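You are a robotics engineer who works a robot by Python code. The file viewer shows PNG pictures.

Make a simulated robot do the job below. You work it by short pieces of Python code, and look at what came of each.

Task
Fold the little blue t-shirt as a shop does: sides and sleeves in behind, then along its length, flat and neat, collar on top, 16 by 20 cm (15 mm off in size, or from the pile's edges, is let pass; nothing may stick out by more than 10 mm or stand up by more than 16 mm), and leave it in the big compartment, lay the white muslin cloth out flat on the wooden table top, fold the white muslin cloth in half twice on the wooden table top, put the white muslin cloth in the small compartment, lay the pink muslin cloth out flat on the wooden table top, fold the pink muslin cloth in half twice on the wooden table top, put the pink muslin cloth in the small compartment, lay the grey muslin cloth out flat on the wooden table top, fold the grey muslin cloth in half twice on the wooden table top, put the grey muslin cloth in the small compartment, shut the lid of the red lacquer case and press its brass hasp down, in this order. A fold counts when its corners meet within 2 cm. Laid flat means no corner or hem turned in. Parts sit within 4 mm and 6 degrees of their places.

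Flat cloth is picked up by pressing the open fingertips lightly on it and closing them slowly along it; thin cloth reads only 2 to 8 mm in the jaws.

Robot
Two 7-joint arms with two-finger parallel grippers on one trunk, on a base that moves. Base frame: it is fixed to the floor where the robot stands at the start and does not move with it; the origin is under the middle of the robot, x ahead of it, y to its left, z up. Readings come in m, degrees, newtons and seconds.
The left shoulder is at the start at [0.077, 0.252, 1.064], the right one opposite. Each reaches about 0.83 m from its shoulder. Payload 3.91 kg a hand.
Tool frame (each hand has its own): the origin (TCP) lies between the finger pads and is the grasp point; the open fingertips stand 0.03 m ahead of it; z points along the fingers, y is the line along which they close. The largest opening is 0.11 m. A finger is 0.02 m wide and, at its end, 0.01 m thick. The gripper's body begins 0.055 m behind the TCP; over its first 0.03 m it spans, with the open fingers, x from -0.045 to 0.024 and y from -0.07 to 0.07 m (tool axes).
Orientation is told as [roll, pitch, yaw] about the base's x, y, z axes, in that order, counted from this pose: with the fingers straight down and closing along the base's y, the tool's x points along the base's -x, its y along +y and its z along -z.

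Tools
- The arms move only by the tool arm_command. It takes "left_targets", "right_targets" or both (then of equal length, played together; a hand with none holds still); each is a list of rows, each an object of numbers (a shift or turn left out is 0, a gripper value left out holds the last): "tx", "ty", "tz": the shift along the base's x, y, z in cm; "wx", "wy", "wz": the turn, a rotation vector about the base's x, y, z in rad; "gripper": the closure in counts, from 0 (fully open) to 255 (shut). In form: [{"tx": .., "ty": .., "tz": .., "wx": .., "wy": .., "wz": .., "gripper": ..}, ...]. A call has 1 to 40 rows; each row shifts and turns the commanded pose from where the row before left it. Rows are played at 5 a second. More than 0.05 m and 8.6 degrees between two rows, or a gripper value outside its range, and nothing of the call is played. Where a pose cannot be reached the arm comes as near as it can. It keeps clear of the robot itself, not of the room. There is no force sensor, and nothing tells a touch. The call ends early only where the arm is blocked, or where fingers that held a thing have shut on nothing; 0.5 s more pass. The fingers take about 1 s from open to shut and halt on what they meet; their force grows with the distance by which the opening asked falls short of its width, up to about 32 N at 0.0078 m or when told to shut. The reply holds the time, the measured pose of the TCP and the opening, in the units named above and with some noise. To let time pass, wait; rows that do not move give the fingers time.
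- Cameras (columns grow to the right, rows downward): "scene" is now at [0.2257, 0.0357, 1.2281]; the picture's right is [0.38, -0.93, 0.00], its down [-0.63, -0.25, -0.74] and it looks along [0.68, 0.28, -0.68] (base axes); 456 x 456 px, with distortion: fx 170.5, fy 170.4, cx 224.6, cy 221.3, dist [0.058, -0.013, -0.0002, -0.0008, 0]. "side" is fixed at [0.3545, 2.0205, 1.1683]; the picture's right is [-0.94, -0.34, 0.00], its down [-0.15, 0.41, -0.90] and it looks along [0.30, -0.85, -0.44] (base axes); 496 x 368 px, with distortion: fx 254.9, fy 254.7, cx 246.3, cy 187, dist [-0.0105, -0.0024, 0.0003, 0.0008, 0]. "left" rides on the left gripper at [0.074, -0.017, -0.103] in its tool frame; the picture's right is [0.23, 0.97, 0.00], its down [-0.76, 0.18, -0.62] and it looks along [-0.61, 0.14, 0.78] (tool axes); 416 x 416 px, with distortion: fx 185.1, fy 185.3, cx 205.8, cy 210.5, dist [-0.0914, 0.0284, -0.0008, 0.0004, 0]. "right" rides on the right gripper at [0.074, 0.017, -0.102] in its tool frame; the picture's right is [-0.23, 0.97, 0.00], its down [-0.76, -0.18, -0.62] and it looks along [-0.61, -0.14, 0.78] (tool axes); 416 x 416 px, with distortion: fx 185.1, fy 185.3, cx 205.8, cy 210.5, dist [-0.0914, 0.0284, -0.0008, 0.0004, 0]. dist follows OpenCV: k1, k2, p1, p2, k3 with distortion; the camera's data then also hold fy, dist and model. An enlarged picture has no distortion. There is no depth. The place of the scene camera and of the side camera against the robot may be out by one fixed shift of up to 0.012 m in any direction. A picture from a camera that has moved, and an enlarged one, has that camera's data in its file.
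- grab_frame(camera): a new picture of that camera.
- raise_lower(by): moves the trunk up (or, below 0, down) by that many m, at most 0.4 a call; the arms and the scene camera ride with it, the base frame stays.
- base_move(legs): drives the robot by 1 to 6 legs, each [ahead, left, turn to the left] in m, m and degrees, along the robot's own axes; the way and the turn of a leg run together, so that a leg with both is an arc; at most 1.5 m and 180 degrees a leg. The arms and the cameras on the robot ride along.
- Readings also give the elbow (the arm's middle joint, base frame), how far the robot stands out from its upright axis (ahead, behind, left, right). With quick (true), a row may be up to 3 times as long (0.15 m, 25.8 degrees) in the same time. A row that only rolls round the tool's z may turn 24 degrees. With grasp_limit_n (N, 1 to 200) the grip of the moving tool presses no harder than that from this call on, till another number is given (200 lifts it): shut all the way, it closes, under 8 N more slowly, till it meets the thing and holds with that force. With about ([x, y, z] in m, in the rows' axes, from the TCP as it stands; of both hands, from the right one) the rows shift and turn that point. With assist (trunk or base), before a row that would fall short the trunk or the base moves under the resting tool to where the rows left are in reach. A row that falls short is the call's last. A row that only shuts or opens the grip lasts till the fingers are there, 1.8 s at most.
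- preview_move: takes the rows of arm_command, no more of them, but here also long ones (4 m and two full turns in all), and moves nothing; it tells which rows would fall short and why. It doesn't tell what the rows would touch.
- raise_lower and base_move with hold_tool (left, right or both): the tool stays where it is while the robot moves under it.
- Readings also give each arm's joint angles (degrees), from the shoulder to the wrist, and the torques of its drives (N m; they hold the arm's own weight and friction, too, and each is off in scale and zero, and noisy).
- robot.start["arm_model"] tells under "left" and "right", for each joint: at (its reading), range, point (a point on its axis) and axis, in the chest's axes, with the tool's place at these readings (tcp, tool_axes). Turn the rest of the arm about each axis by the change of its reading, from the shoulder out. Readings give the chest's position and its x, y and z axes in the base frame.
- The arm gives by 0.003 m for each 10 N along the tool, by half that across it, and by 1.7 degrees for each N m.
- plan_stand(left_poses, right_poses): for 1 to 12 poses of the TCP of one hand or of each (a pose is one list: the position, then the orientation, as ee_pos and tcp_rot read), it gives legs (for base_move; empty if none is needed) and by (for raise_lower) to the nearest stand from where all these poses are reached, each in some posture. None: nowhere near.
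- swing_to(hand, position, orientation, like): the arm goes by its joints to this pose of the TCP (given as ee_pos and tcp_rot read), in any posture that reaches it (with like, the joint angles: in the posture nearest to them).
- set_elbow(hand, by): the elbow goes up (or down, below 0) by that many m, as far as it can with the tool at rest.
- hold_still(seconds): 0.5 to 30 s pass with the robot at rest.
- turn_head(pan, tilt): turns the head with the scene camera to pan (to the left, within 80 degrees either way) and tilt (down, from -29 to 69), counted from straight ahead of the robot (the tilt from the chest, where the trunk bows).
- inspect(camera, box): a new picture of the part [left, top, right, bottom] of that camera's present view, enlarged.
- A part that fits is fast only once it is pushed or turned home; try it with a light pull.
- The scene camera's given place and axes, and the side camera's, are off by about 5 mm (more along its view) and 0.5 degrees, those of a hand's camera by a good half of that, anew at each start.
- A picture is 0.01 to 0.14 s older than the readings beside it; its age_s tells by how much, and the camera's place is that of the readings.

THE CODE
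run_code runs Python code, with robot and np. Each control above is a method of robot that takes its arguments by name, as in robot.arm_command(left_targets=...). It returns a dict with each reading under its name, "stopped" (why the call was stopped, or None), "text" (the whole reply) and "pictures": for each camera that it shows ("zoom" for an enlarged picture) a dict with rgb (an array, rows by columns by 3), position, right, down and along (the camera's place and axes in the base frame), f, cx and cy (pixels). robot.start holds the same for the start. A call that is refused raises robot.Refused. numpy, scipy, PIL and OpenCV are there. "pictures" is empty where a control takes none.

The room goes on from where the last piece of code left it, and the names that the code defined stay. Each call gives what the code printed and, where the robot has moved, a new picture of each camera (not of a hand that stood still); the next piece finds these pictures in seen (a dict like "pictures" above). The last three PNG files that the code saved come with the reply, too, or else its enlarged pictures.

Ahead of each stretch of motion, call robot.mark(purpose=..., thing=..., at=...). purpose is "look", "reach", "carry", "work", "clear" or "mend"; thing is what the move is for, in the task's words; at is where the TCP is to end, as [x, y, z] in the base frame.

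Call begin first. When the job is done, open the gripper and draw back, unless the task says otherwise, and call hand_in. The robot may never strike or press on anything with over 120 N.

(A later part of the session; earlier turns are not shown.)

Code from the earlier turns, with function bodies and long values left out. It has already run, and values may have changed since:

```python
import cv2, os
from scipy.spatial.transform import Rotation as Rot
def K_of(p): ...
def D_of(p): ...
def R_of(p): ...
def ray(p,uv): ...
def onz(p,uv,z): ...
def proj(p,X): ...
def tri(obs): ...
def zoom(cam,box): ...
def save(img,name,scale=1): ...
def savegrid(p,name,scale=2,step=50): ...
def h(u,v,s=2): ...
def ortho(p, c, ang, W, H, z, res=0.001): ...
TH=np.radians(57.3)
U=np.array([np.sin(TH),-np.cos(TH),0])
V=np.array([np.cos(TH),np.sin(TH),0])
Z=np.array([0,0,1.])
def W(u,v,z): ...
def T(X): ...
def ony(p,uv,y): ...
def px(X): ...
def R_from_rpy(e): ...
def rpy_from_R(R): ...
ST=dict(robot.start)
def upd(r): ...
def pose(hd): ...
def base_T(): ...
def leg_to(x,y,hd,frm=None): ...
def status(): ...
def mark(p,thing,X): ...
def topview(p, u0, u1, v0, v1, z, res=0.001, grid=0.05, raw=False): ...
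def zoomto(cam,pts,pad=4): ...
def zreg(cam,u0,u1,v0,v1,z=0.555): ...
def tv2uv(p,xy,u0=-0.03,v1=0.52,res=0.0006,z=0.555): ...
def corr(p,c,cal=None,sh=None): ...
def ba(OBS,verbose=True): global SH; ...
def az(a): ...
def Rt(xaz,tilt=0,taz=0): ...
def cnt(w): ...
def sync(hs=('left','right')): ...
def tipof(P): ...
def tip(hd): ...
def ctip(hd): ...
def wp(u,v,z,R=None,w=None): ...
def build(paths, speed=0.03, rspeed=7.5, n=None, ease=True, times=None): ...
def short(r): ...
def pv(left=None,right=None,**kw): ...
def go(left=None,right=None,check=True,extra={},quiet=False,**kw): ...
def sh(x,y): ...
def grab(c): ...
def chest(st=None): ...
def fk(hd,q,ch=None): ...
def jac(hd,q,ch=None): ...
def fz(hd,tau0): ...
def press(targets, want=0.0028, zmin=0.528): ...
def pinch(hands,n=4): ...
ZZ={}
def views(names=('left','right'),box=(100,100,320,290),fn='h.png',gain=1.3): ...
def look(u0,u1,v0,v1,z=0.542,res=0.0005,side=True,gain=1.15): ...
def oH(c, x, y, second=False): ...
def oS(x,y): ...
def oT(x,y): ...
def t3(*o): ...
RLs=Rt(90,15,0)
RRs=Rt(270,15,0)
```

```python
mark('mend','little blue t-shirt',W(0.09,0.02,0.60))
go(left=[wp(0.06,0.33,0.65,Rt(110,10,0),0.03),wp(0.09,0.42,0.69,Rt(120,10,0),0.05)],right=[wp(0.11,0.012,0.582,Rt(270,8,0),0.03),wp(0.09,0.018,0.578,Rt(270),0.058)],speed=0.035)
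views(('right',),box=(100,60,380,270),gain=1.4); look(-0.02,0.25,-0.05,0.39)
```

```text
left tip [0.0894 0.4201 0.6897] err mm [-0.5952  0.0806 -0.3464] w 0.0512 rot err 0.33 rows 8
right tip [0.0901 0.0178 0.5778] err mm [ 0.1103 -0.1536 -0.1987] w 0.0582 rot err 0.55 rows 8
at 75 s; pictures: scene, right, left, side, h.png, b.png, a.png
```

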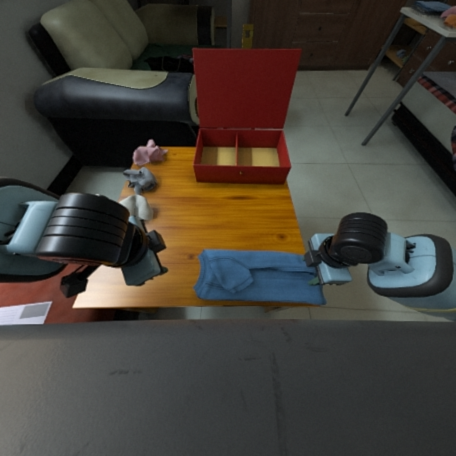

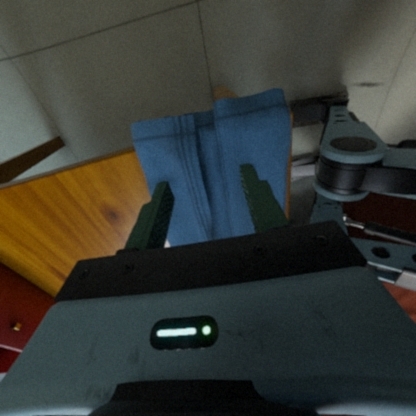

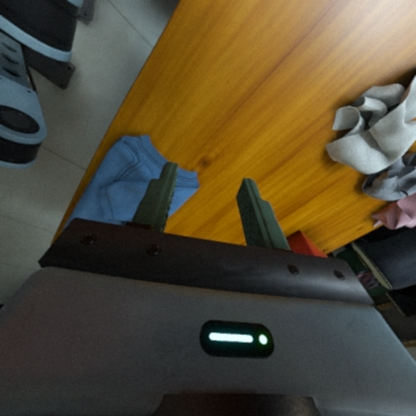

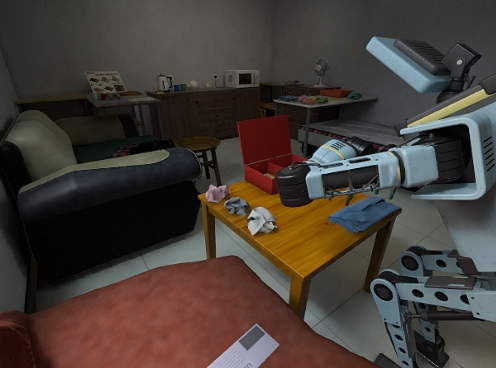

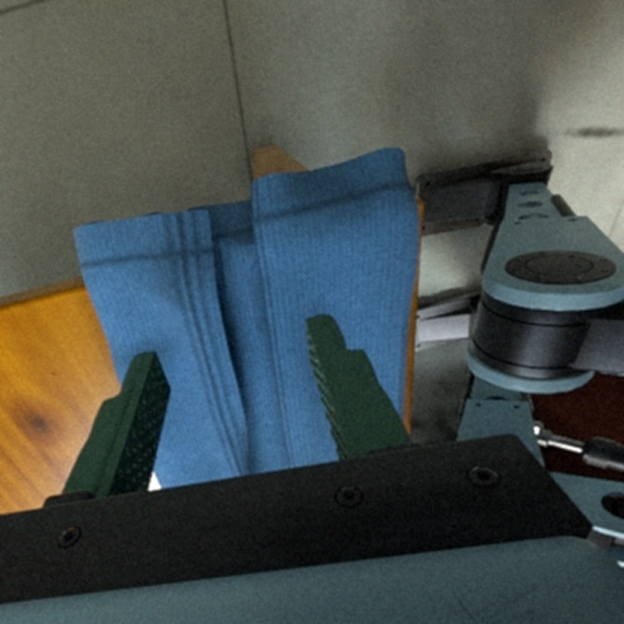

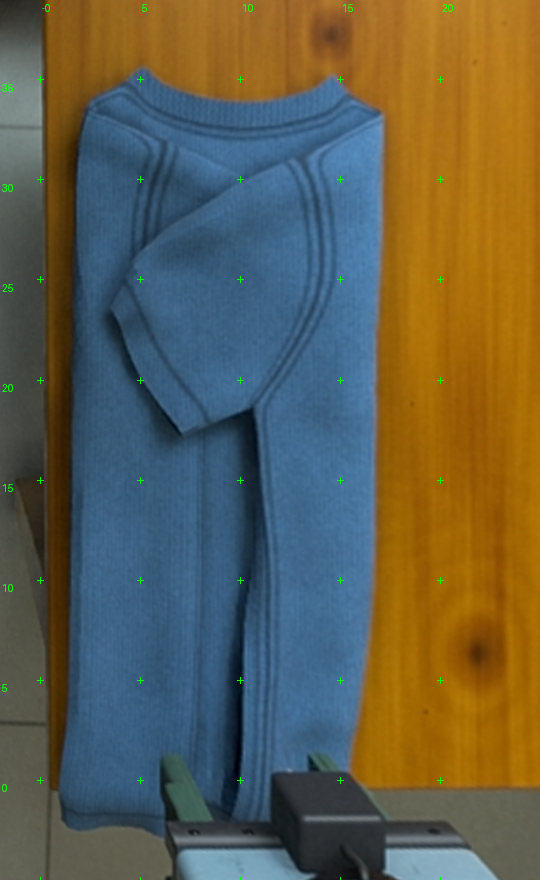

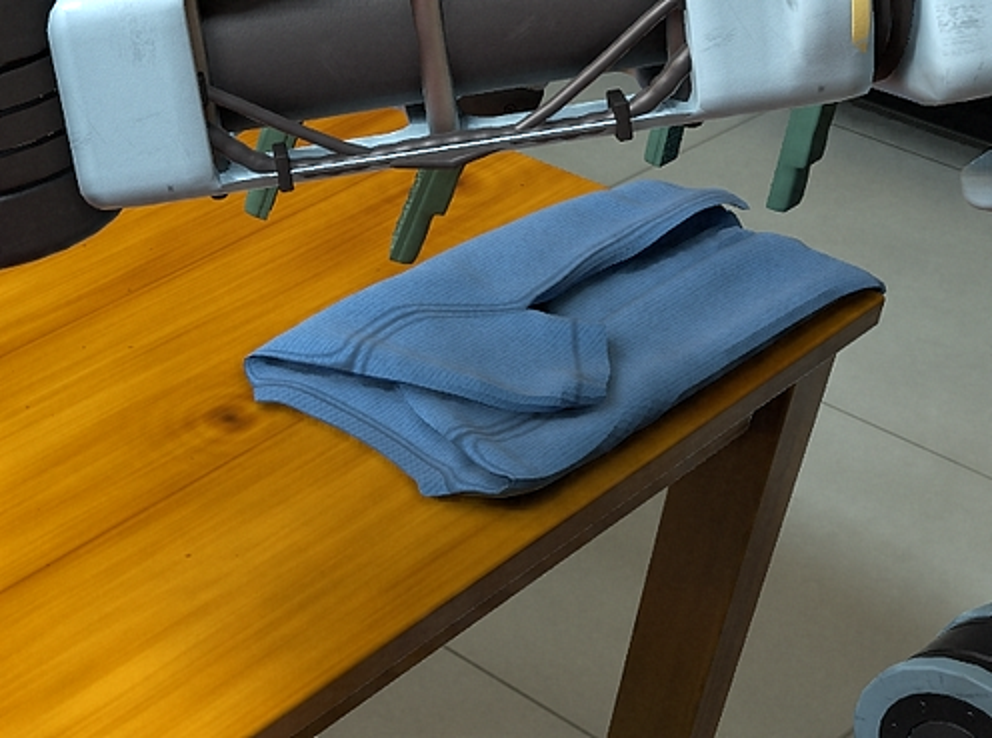

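```python
mark('mend','little blue t-shirt',W(0.112,0.05,0.57))
go(left=[wp(0.097,0.31,0.62,Rt(95,2,0),0.093),wp(0.0985,0.29,0.565,Rt(90),0.093)],right=[wp(0.093,0.04,0.578,None,0.093),wp(0.0945,0.05,0.56,None,0.093)],speed=0.03)
press({'left':(0.0985,0.29,0.5445),'right':(0.0945,0.05,0.5395)},want=0.0016)
cl,cr=ctip('left'),ctip('right')
go(left=[wp(cl[0]+0.012,cl[1],cl[2],None,0.106)],right=[wp(cr[0]+0.017,cr[1],cr[2],None,0.108)],n=2,ease=False)
mark('clear','little blue t-shirt',W(0.11,0.0,0.68))
go(left=[wp(cl[0]+0.012,cl[1],0.585),wp(0.11,0.39,0.67,None,0.06)],right=[wp(cr[0]+0.017,cr[1],0.58),wp(0.11,-0.03,0.66,None,0.06)],speed=0.03)
look(-0.02,0.25,-0.05,0.39)
```

```text
left tip [0.0975 0.2894 0.5632] err mm [-0.9612 -0.5941 -1.8   ] w 0.0931 rot err 0.51 rows 8
right tip [0.0945 0.0499 0.5592] err mm [-0.0377 -0.0885 -0.7996] w 0.0941 rot err 0.3 rows 8
left tip [0.0977 0.2892 0.5436] err mm [-0.8008 -0.7629  0.7001] w 0.0931 rot err 0.52 rows 3
right tip [0.095  0.0498 0.5401] err mm [ 0.4817 -0.2314  2.2004] w 0.0915 rot err 0.3 rows 3
left tip [0.1092 0.2889 0.5437] err mm [-1.3159 -1.0979  0.8   ] w 0.1058 rot err 0.41 rows 2
right tip [0.1113 0.0501 0.54  ] err mm [-0.1766  0.1252  2.1005] w 0.1084 rot err 0.33 rows 2
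left tip [0.1096 0.3892 0.6697] err mm [-0.3599 -0.7665 -0.2998] w 0.0601 rot err 0.36 rows 8
right tip [ 0.11   -0.0299  0.6596] err mm [ 0.0256  0.0636 -0.3996] w 0.0598 rot err 0.32 rows 8
at 81 s; pictures: scene, right, left, side, b.png, a.png
```

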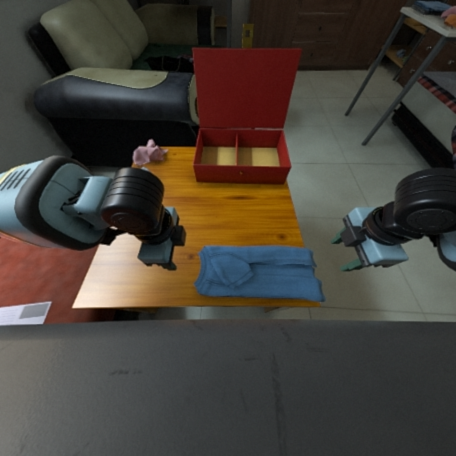

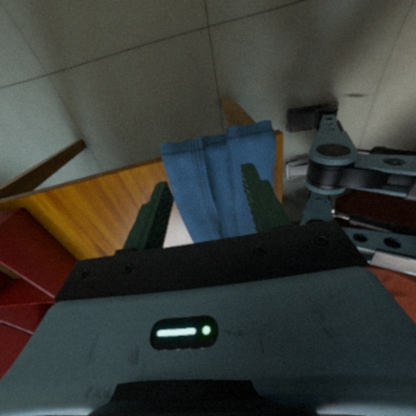

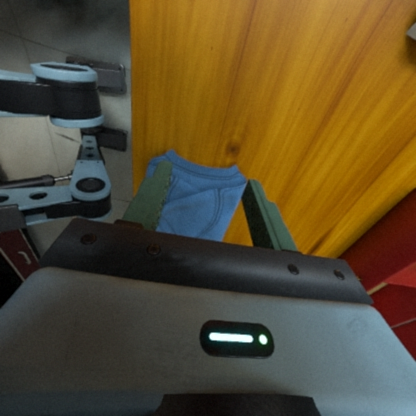

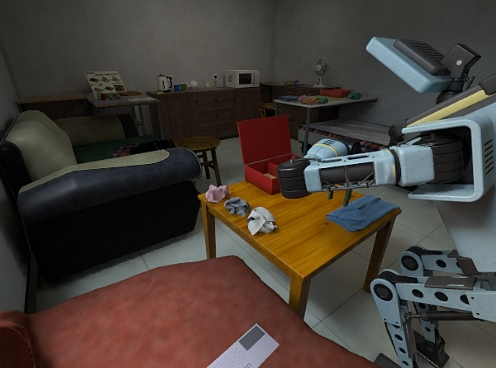

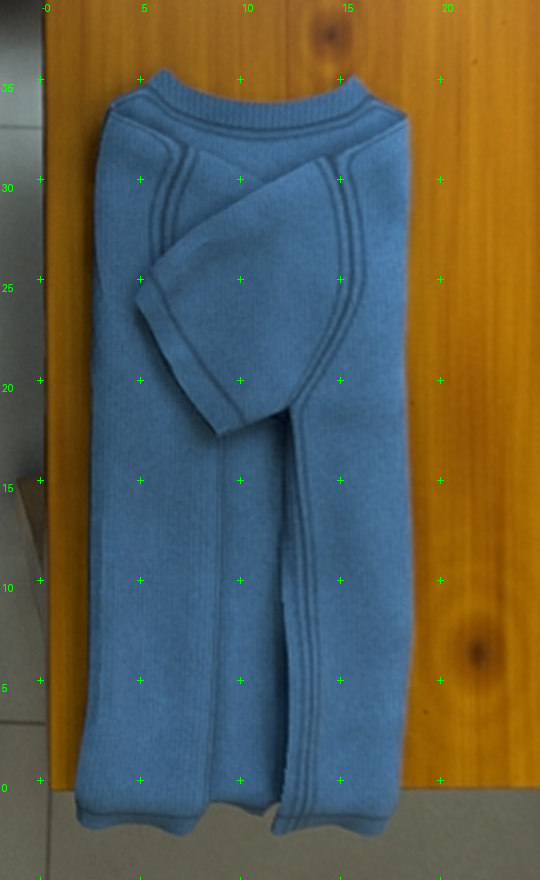

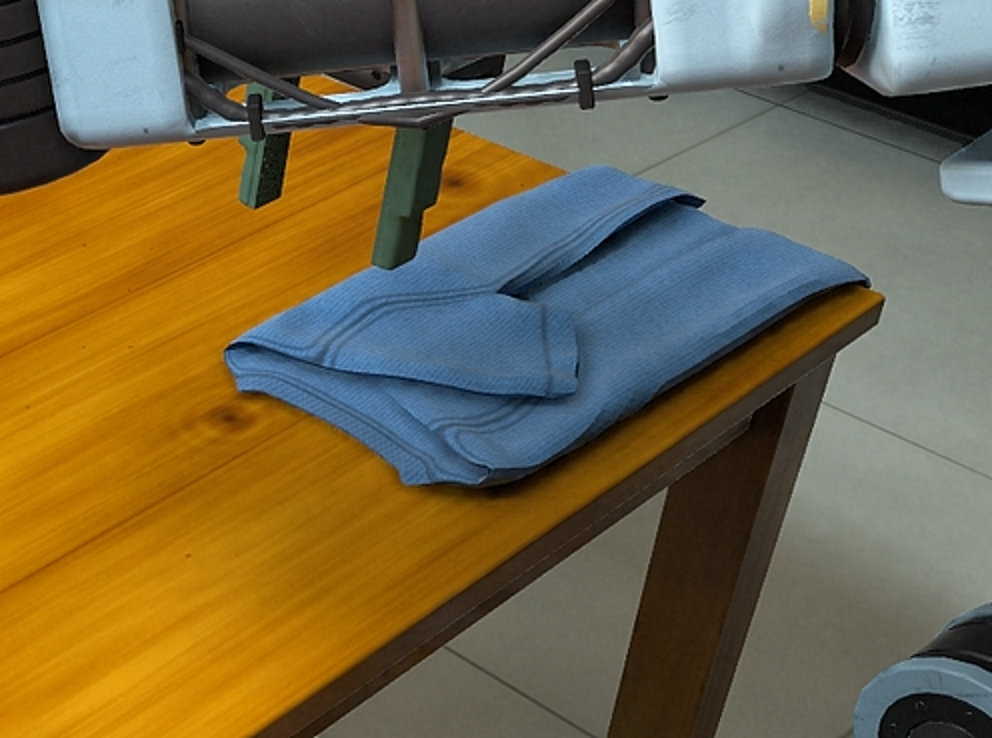

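```python
def drive(u,v,hrel,**kw):
    p=W(u,v,0); r=upd(robot.base_move(legs=[leg_to(p[0],p[1],hrel+np.degrees(TH))],**kw)); sync()
    if r['stopped']: print(r['text'])
def trunk(by,**kw):
    r=upd(robot.raise_lower(by=float(by),**kw)); sync()
    if r['stopped']: print(r['text'])
mark('reach','little blue t-shirt',W(0.152,-0.037,0.54))
trunk(0.11)
drive(0.102,-0.44,0); status()
look(-0.02,0.25,-0.08,0.39)
```

```text
t 91.5 stopped None base [ 0.1203 -0.45    0.2   ] chest [ 0.1202 -0.392   1.0745] travel [-0.327, 0.187]
left [-0.0136 -0.0551  0.8093] w 0.0601 q [90.7, 35.9, -67.9, 125.4, 70.5, -105.9, -9.1] elbow [-0.305  -0.1258  0.924 ]
right [ 0.4059 -0.0579  0.799 ] w 0.0598 q [69.7, 58.3, -43.7, 129.4, 69.7, -104.6, -31.4] elbow [ 0.6441 -0.2401  0.9238]
at 91 s; pictures: scene, right, left, side, b.png, a.png
```

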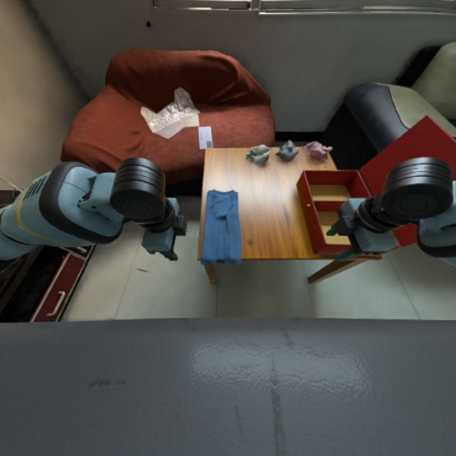

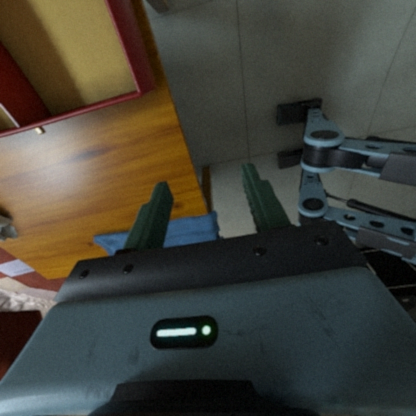

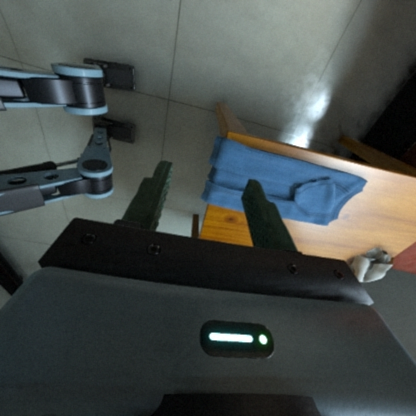

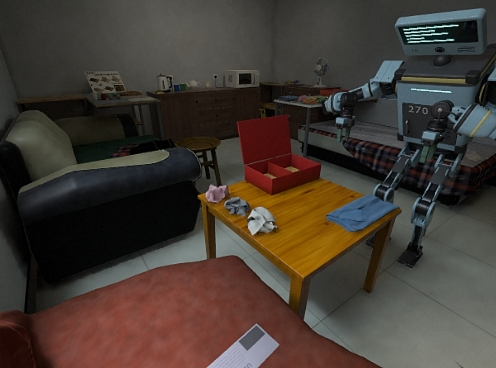

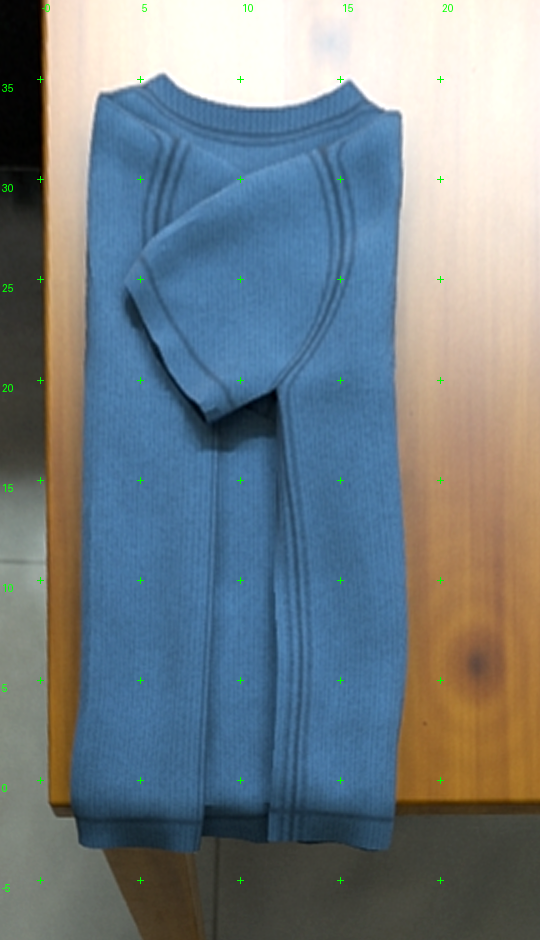

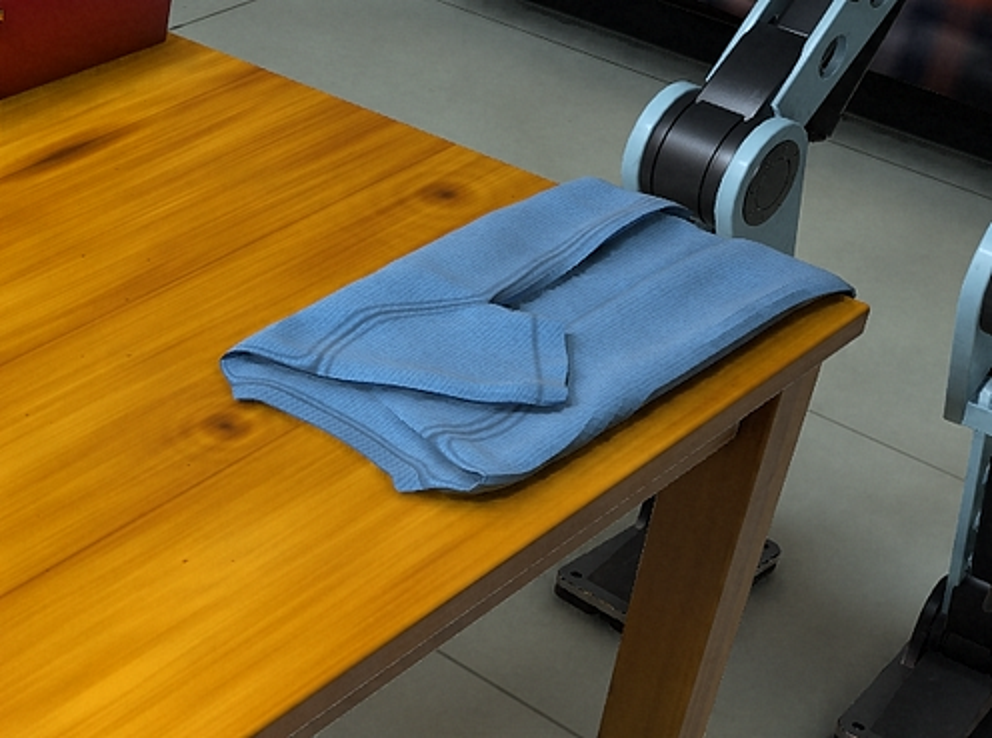

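```python
views(('left',),box=(180,110,280,230),gain=1.3); look(-0.02,0.25,-0.08,0.12)
zr=zoom('right',[170,190,240,260]); ZZ['right']=corr(zr,'right'); save(np.clip(zr['rgb']*1.5,0,255),'a.png',1.5)
```

```text
at 91 s; pictures: h.png, b.png, a.png
```

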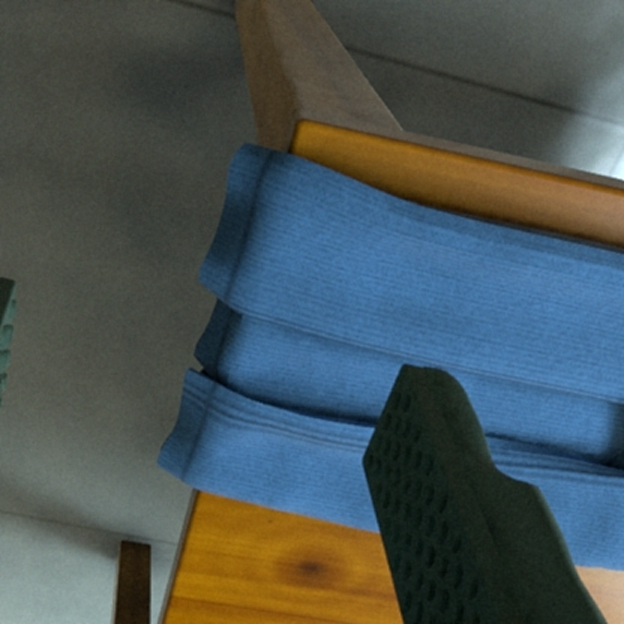

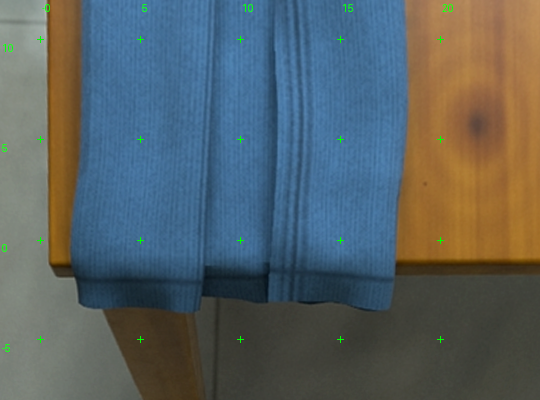

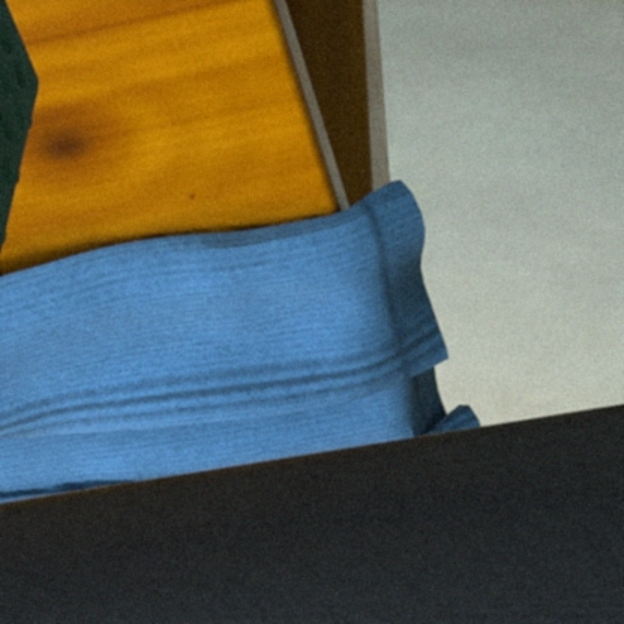

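```python
oR=lambda x,y:(ZZ['right'],h(x,y,1.5))
print('left corner',t3(oH('left',243,143),oT(79,303)))
print('flap1 corner',t3(oH('left',198,277),oT(199,312),oR(468,406)))
print('flap2 corner',t3(oH('left',189,369),oT(269,301),oR(447,358)))
print('right corner',t3(oH('left',158,461),oT(389,309),oR(402,181)))
print('table corner',t3(oH('left',299,121),oT(51,263)))
print('knot',t3(oH('left',310,570),oT(478,125),oR(63,143)))
def Rflat(hd,tilt,splay=18):
    # fingers point along +v when tilt=90; closing direction in the v-z plane; wrists splayed outward
    R=Rt(180 if hd=='left' else 0)
    s=np.radians(splay)*(1 if hd=='left' else -1)
    R=Rot.from_rotvec(-V*s).as_matrix()@R
    return Rot.from_rotvec(U*np.radians(tilt)).as_matrix()@R
for hd in('left','right'):
    R=Rflat(hd,88); print(hd,[ (np.array([R[:,i]@U,R[:,i]@V,R[2,i]])) for i in range(3)])
gl,gr=0.048,0.146
pv(left=[wp(0.02,-0.09,0.66,Rflat('left',45),0.06),wp(gl-0.01,-0.075,0.535,Rflat('left',88),0.06),wp(gl,-0.012,0.53)],right=[wp(0.25,-0.09,0.66,Rflat('right',45),0.06),wp(gr+0.01,-0.075,0.53,Rflat('right',88),0.06),wp(gr,-0.012,0.525)])
```

```text
left corner (array([ 0.0175, -0.0287,  0.5305]), array([0.9, 0.9]))
flap1 corner (array([ 0.0792, -0.0324,  0.5203]), array([0.9, 3.1, 2.3]))
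flap2 corner (array([ 0.1162, -0.0302,  0.5344]), array([1.6, 2.7, 3.5]))
right corner (array([ 0.1784, -0.0307,  0.5209]), array([1.1, 3.3, 2.6]))
table corner (array([ 0.0039, -0.0101,  0.5348]), array([1.1, 1.1]))
knot (array([0.2229, 0.0605, 0.5309]), array([2.1, 2.9, 3.7]))
left [array([-0.9511,  0.3088, -0.0108]), array([0.    , 0.0349, 0.9994]), array([ 0.309 ,  0.9505, -0.0332])]
right [array([ 0.9511,  0.3088, -0.0108]), array([-0.    , -0.0349, -0.9994]), array([-0.309 ,  0.9505, -0.0332])]
preview 16 rows: every row is in reach
at 91 s; pictures: scene, side
```

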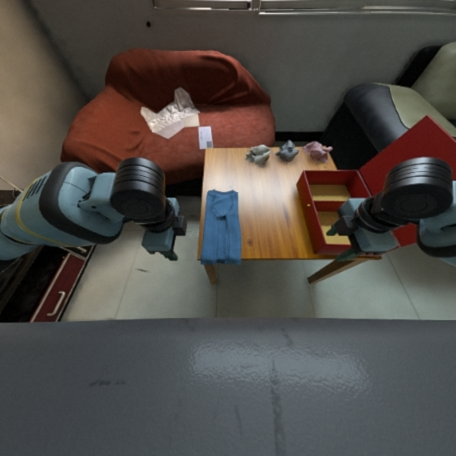

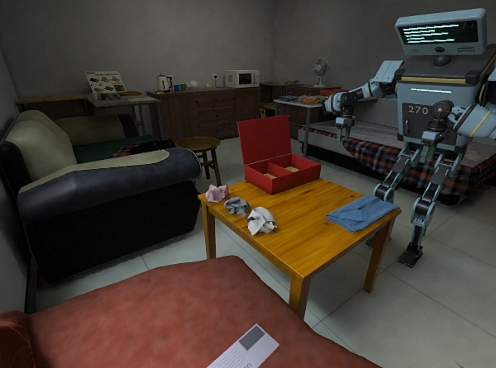

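```python
mark('reach','little blue t-shirt',W(0.155,-0.042,0.53))
go(left=[wp(0.02,-0.085,0.66,Rflat('left',48),0.06),wp(gl-0.008,-0.068,0.56,Rflat('left',80)),wp(gl-0.005,-0.045,0.531,Rflat('left',88))],
   right=[wp(0.25,-0.085,0.66,Rflat('right',48),0.06),wp(gr+0.012,-0.068,0.556,Rflat('right',80)),wp(gr+0.005,-0.045,0.527,Rflat('right',88))],speed=0.035)
status(); views(box=(90,70,330,270),gain=1.5)
```

```text
Traceback (most recent call last):
  File "code37", line 2, in <module>
    go(left=[wp(0.02,-0.085,0.66,Rflat('left',48),0.06),wp(gl-0.008,-0.068,0.56,Rflat('left',80)),wp(gl-0.005,-0.045,0.531,Rflat('left',88))],
    ~~^^^^^^^^^^^^^^^^^^^^^^^^^^^^^^^^^^^^^^^^^^^^^^^^^^^^^^^^^^^^^^^^^^^^^^^^^^^^^^^^^^^^^^^^^^^^^^^^^^^^^^^^^^^^^^^^^^^^^^^^^^^^^^^^^^^^^^^^
  File "code14", line 65, in go
    if short(r): raise RuntimeError('preview: '+r['text'])
                 ^^^^^^^^^^^^^^^^^^^^^^^^^^^^^^^^^^^^^^^^^
RuntimeError: preview: right hand would fall short: row 5 (row 5: joint 4 at its end (1 is at the shoulder); short by 0.028 m and 7.0 degrees; another posture of the arm reaches the last pose; with assist the robot looks for a place from which the rows are in reach)
at 91 s; pictures: scene, side
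```

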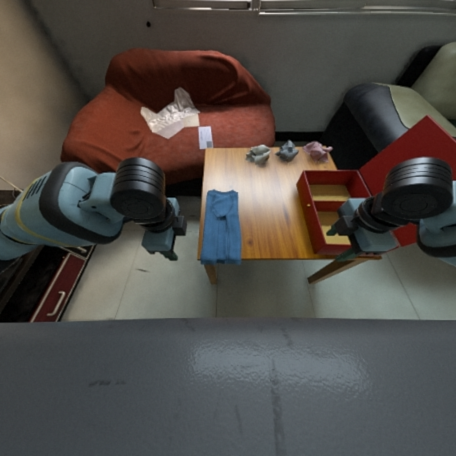

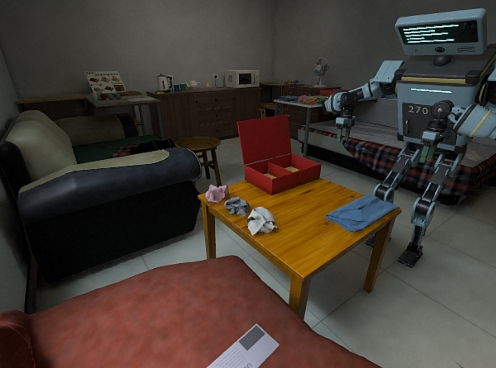

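```python
def safe(f,*a,**k):
    try: return f(*a,**k)
    except RuntimeError as e: print('NOT DONE:',e); return None
r=safe(go,left=[wp(0.015,-0.06,0.65,Rflat('left',30,10),0.06),wp(gl-0.008,-0.064,0.565,Rflat('left',72)),wp(gl-0.005,-0.045,0.531,Rflat('left',88))],
   right=[wp(0.22,-0.06,0.65,Rflat('right',30,10),0.06),wp(gr+0.012,-0.064,0.56,Rflat('right',72)),wp(gr+0.005,-0.045,0.527,Rflat('right',88))],speed=0.035)
if r: status(); views(box=(90,70,330,270),gain=1.5)
```

```text
left tip [ 0.0432 -0.0452  0.5315] err mm [ 0.2025 -0.185   0.4531] w 0.0601 rot err 0.32 rows 16
right tip [ 0.1506 -0.0447  0.5273] err mm [-0.4244  0.2781  0.2577] w 0.0598 rot err 0.19 rows 16
t 95.1 stopped None base [ 0.1204 -0.4501  0.2   ] chest [ 0.1201 -0.392   1.0745] travel [-0.327, 0.187]
left [ 0.0339 -0.0737  0.5325] w 0.0601 q [51.5, 23.3, -100.8, 73.4, -83.0, -72.8, 43.6] elbow [-0.237  -0.2761  0.7631]
right [ 0.1599 -0.0732  0.5282] w 0.0598 q [41.6, 16.6, -83.8, 67.9, -95.5, -63.3, 41.5] elbow [ 0.4384 -0.318   0.7408]
at 95 s; pictures: scene, right, left, side, h.png
```

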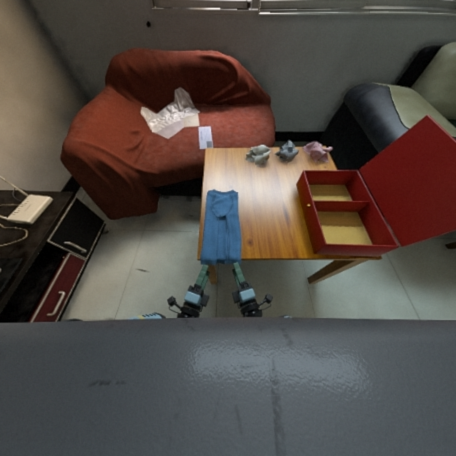

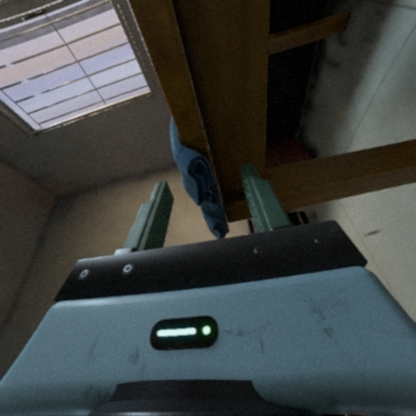

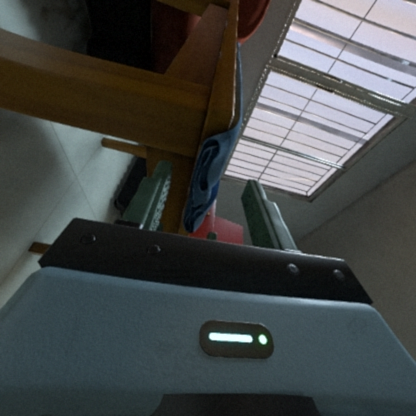

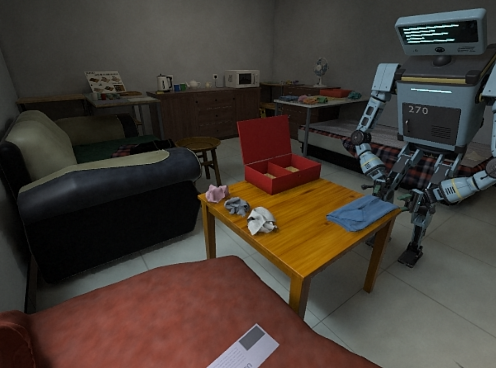

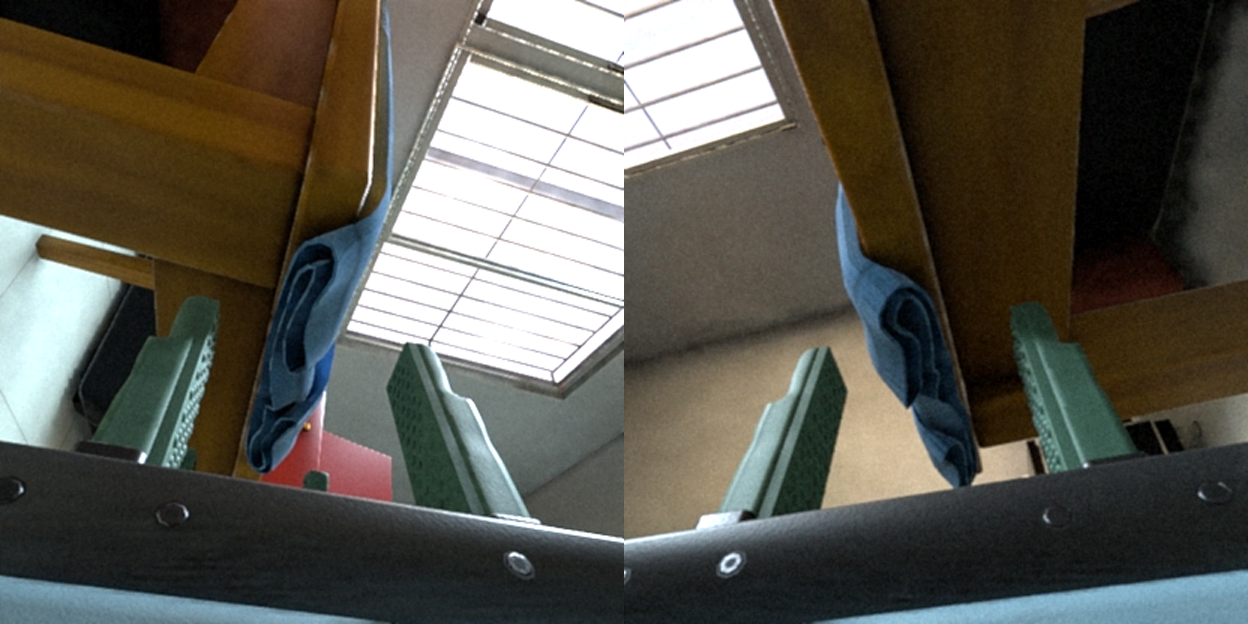

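```python
def onu(o,u):
    p,uv=o; d=ray(p,uv)[0]; P=np.array(p['position']); return T(P+d*(u-T(P)[0])/(d@U))
def onv(o,v):
    p,uv=o; d=ray(p,uv)[0]; P=np.array(p['position']); return T(P+d*(v-T(P)[1])/(d@V))
def onh(o,z): return T(onz(o[0],np.array(o[1]),z))
print('corner top',onu(oH('left',368,200),0.004),'bottom',onu(oH('left',297,205),0.004))
print('hem crease',onu(oH('left',303,242),0.018), onu(oH('right',905,288,True),0.177))
print(t3(oH('left',303,242),oH('right',965,484,True)),t3(oH('left',262,472),oH('right',905,288,True)))
go(left=[wp(gl,-0.0145,0.531)],right=[wp(gr,-0.0145,0.527)],speed=0.015)
views(box=(120,110,290,260),gain=1.6); look(-0.02,0.25,-0.08,0.12,z=0.535,side=False)
```

```text
corner top [ 0.004  -0.016   0.5356] bottom [ 0.004  -0.0286  0.5153]
hem crease [ 0.018  -0.0239  0.5197] [ 0.177  -0.0459  0.5251]
(array([ 0.0121, -0.033 ,  0.5242]), array([4.9, 4.9])) (array([ 0.1641, -0.0303,  0.5285]), array([1.3, 1.3]))
left tip [ 0.0481 -0.0148  0.5312] err mm [ 0.1125 -0.2611  0.1624] w 0.0601 rot err 0.31 rows 4
right tip [ 0.1452 -0.0142  0.5267] err mm [-0.7754  0.327  -0.2946] w 0.0598 rot err 0.24 rows 4
at 96 s; pictures: scene, right, left, side, h.png, b.png
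```

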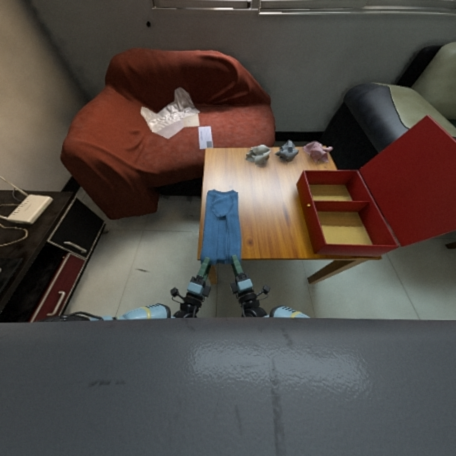

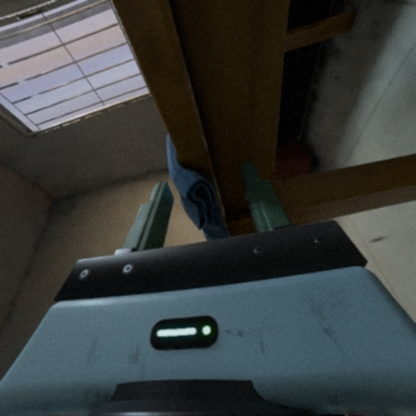

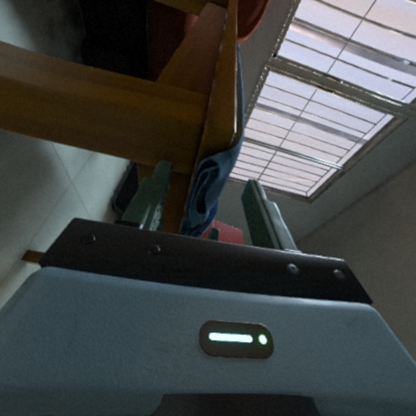

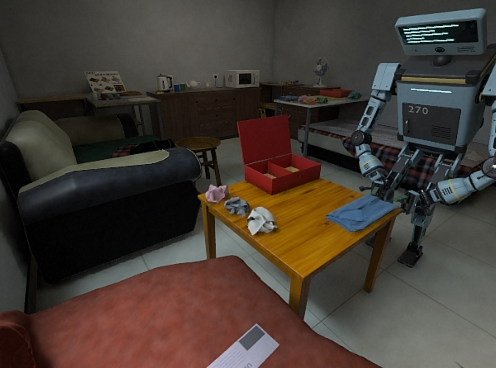

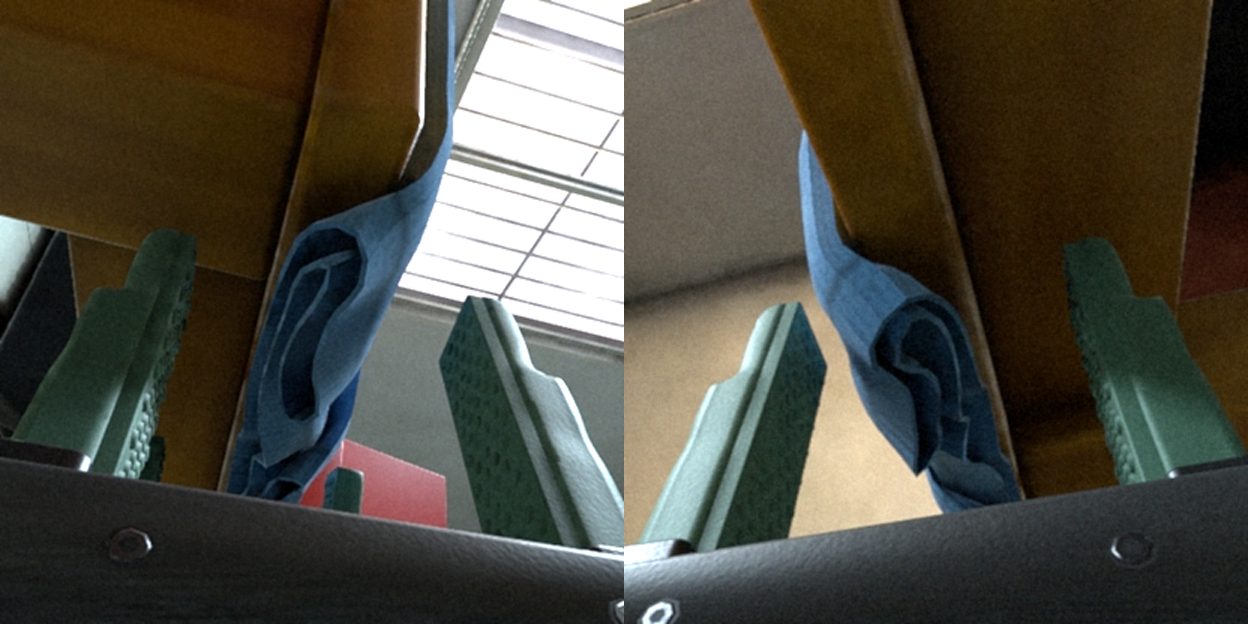

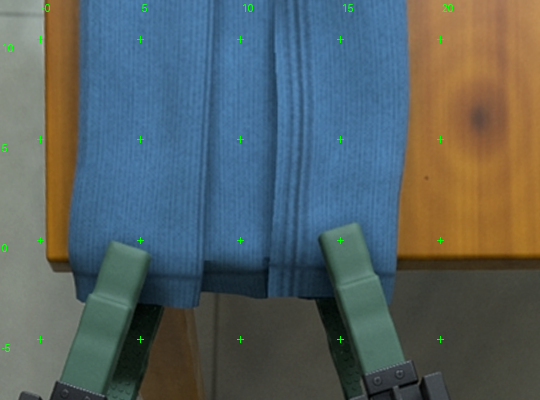

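```python
def vz(o):
    p,uv=o; d=ray(p,uv)[0]; return T(p['position']),(d@Z)/(d@V)
for hd,a,b in(('left',oH('left',409,160),oH('left',290,200)),('right',oH('right',788,85,True),oH('right',918,110,True))):
    c,s1=vz(a); c,s2=vz(b); print(hd,c,s1,s2)
    for t in(0.02,0.022,0.025): 
        d=t/(s1-s2); print('  t',t,'edge v',c[1]+d,'ztop',c[2]+s1*d)
for hd,o in(('left',oT(131,247)),('right',oT(339,227))): print(hd,onh(o,tip(hd)[2]+0.038))
print(onh(oT(420,260),0.535))
```

```text
left [-0.0616 -0.1167  0.513 ] 0.21032375474003856 0.026955627642095286
  t 0.02 edge v -0.007595607434899676 ztop 0.5359720566205384
  t 0.022 edge v 0.003311413494270471 ztop 0.5382660622153895
  t 0.025 edge v 0.019671944888025705 ztop 0.5417070706076664
right [ 0.2576 -0.1202  0.5114] 0.24475429604903257 0.06002965377179688
  t 0.02 edge v -0.011951874330589238 ztop 0.5379412668940973
  t 0.022 edge v -0.001124948505509607 ztop 0.5405912035027897
  t 0.025 edge v 0.015115440232109853 ztop 0.5445661084158284
left [ 0.0491 -0.0157  0.5692]
right [ 0.1479 -0.0046  0.5647]
[ 0.19  -0.01   0.535]
at 96 s; pictures: none, as the robot has not moved
```

```python
mark('work','little blue t-shirt',W(0.155,-0.049,0.541))
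go(left=[wp(gl,-0.014,0.533,None,0.056),wp(gl,-0.014,0.540,None,0.02),wp(gl,-0.014,0.541,None,0.0)],right=[wp(gr-0.002,-0.0205,0.529,None,0.056),wp(gr-0.002,-0.0205,0.540,None,0.02),wp(gr-0.002,-0.0205,0.541,None,0.0)],times=[1,3,2],n=6,ease=False)
r=upd(robot.hold_still(seconds=0.5)); print(ST['left_width'],ST['right_width'])
views(box=(120,110,290,260),gain=1.6); look(-0.02,0.25,-0.08,0.38,z=0.54,side=False)
```

```text
left tip [ 0.0482 -0.0142  0.5411] err mm [ 0.233  -0.2084  0.0624] w 0.0044 rot err 0.31 rows 6
right tip [ 0.1439 -0.0217  0.5412] err mm [-0.0764 -1.1768  0.1577] w 0.0039 rot err 0.24 rows 6
0.0044 0.0039
at 104 s; pictures: scene, right, left, side, h.png, b.png
```

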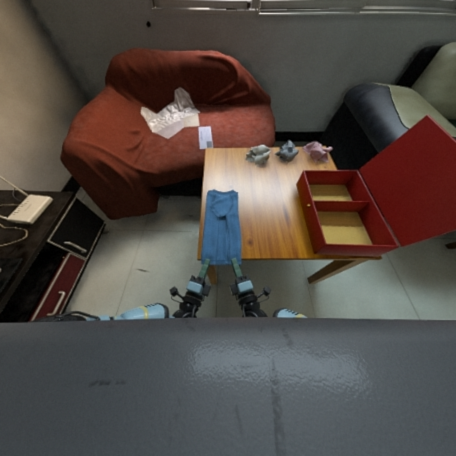

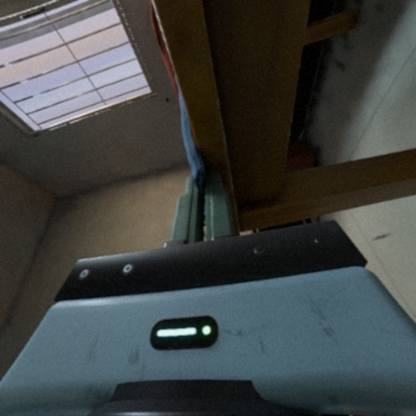

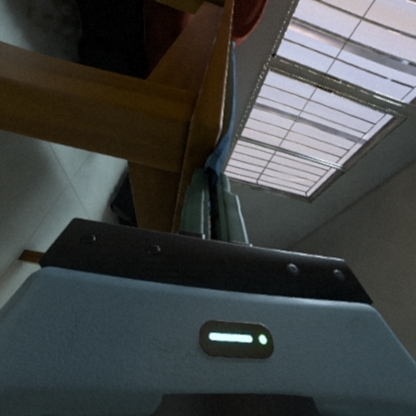

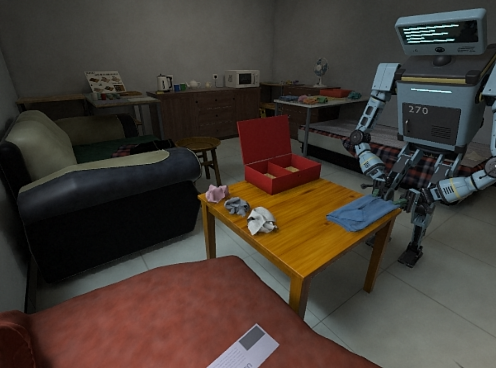

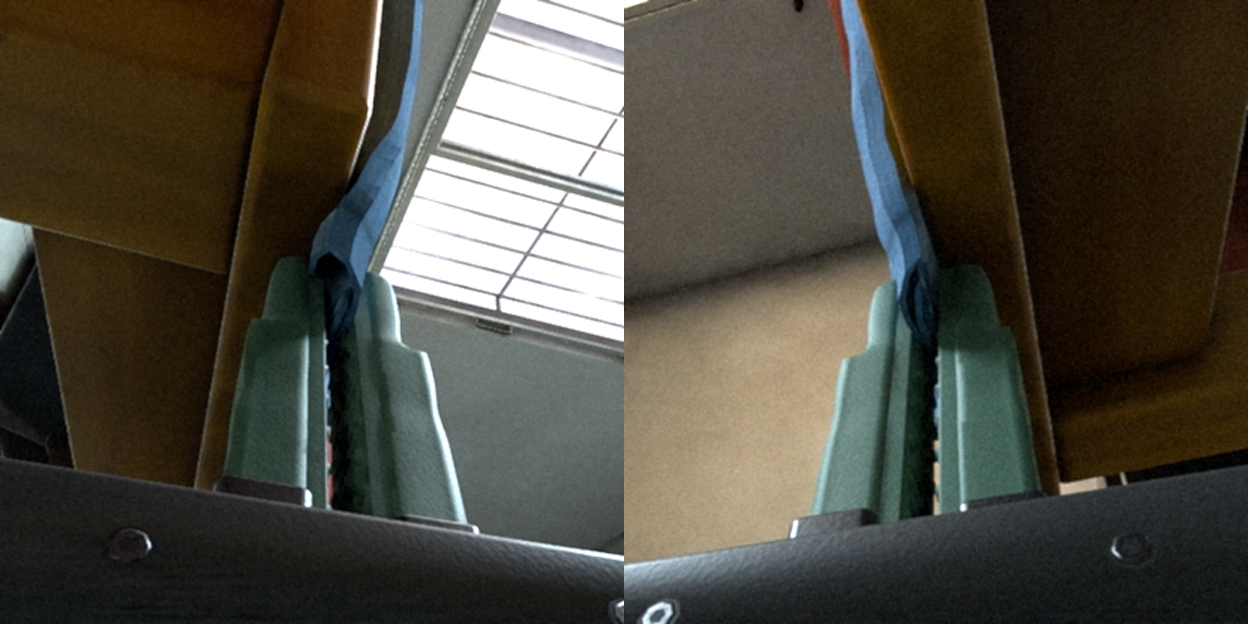

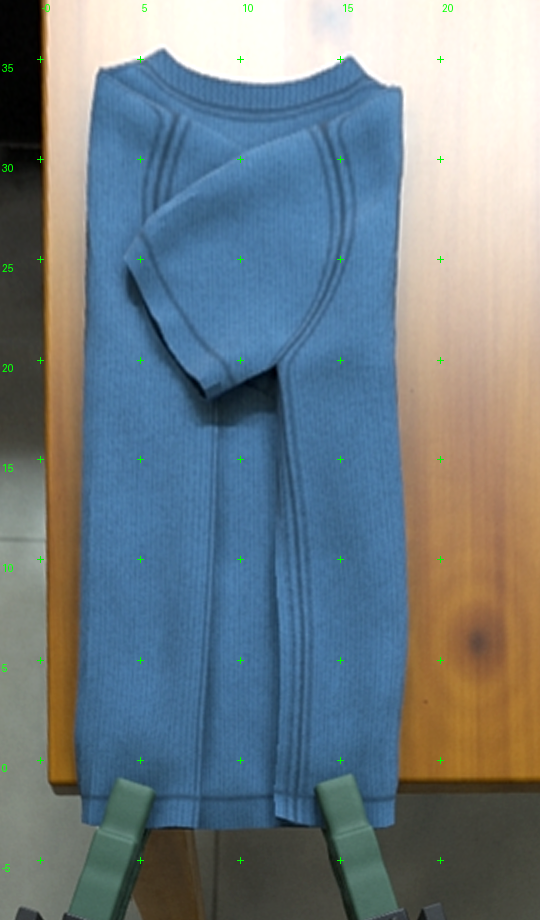

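```python
def both(pts,du=0.0,dvr=-0.0065,sp=(gl,gr-0.002),dzr=0.0):
    return dict(left=[wp(sp[0]+du*f,v,z,Rflat('left',t)) for v,z,t,f in pts],right=[wp(sp[1]+du*f,v+dvr*np.sin(np.radians(max(t,0))),z+dzr,Rflat('right',t)) for v,z,t,f in pts])
mark('work','little blue t-shirt',W(0.155,-0.15,0.715))
r=safe(go,**both([(-0.035,0.565,70,0.2),(-0.075,0.605,52,0.5),(-0.11,0.65,36,0.8),(-0.132,0.69,24,1)],du=0.006),speed=0.02)
if r: status(); views(box=(60,30,350,270),gain=1.4); look(-0.02,0.25,-0.12,0.25,z=0.54)
```

```text
left tip [ 0.0534 -0.1322  0.6898] err mm [-0.6118 -0.1695 -0.2404] w 0.0042 rot err 0.26 rows 12
right tip [ 0.1496 -0.1345  0.69  ] err mm [-0.3675  0.1732  0.0463] w 0.0039 rot err 0.22 rows 12
t 106.5 stopped None base [ 0.1204 -0.45    0.2   ] chest [ 0.12   -0.392   1.0743] travel [-0.327, 0.187]
left [ 0.0441 -0.1438  0.7158] w 0.0042 q [68.0, 39.5, -85.1, 141.5, 15.4, -84.4, -0.8] elbow [-0.3207 -0.2124  0.8409]
right [ 0.1588 -0.1462  0.7161] w 0.0039 q [46.4, 26.5, -65.8, 138.3, 7.7, -93.4, -19.6] elbow [ 0.4958 -0.2868  0.7658]
at 107 s; pictures: scene, right, left, side, h.png, b.png, a.png
```

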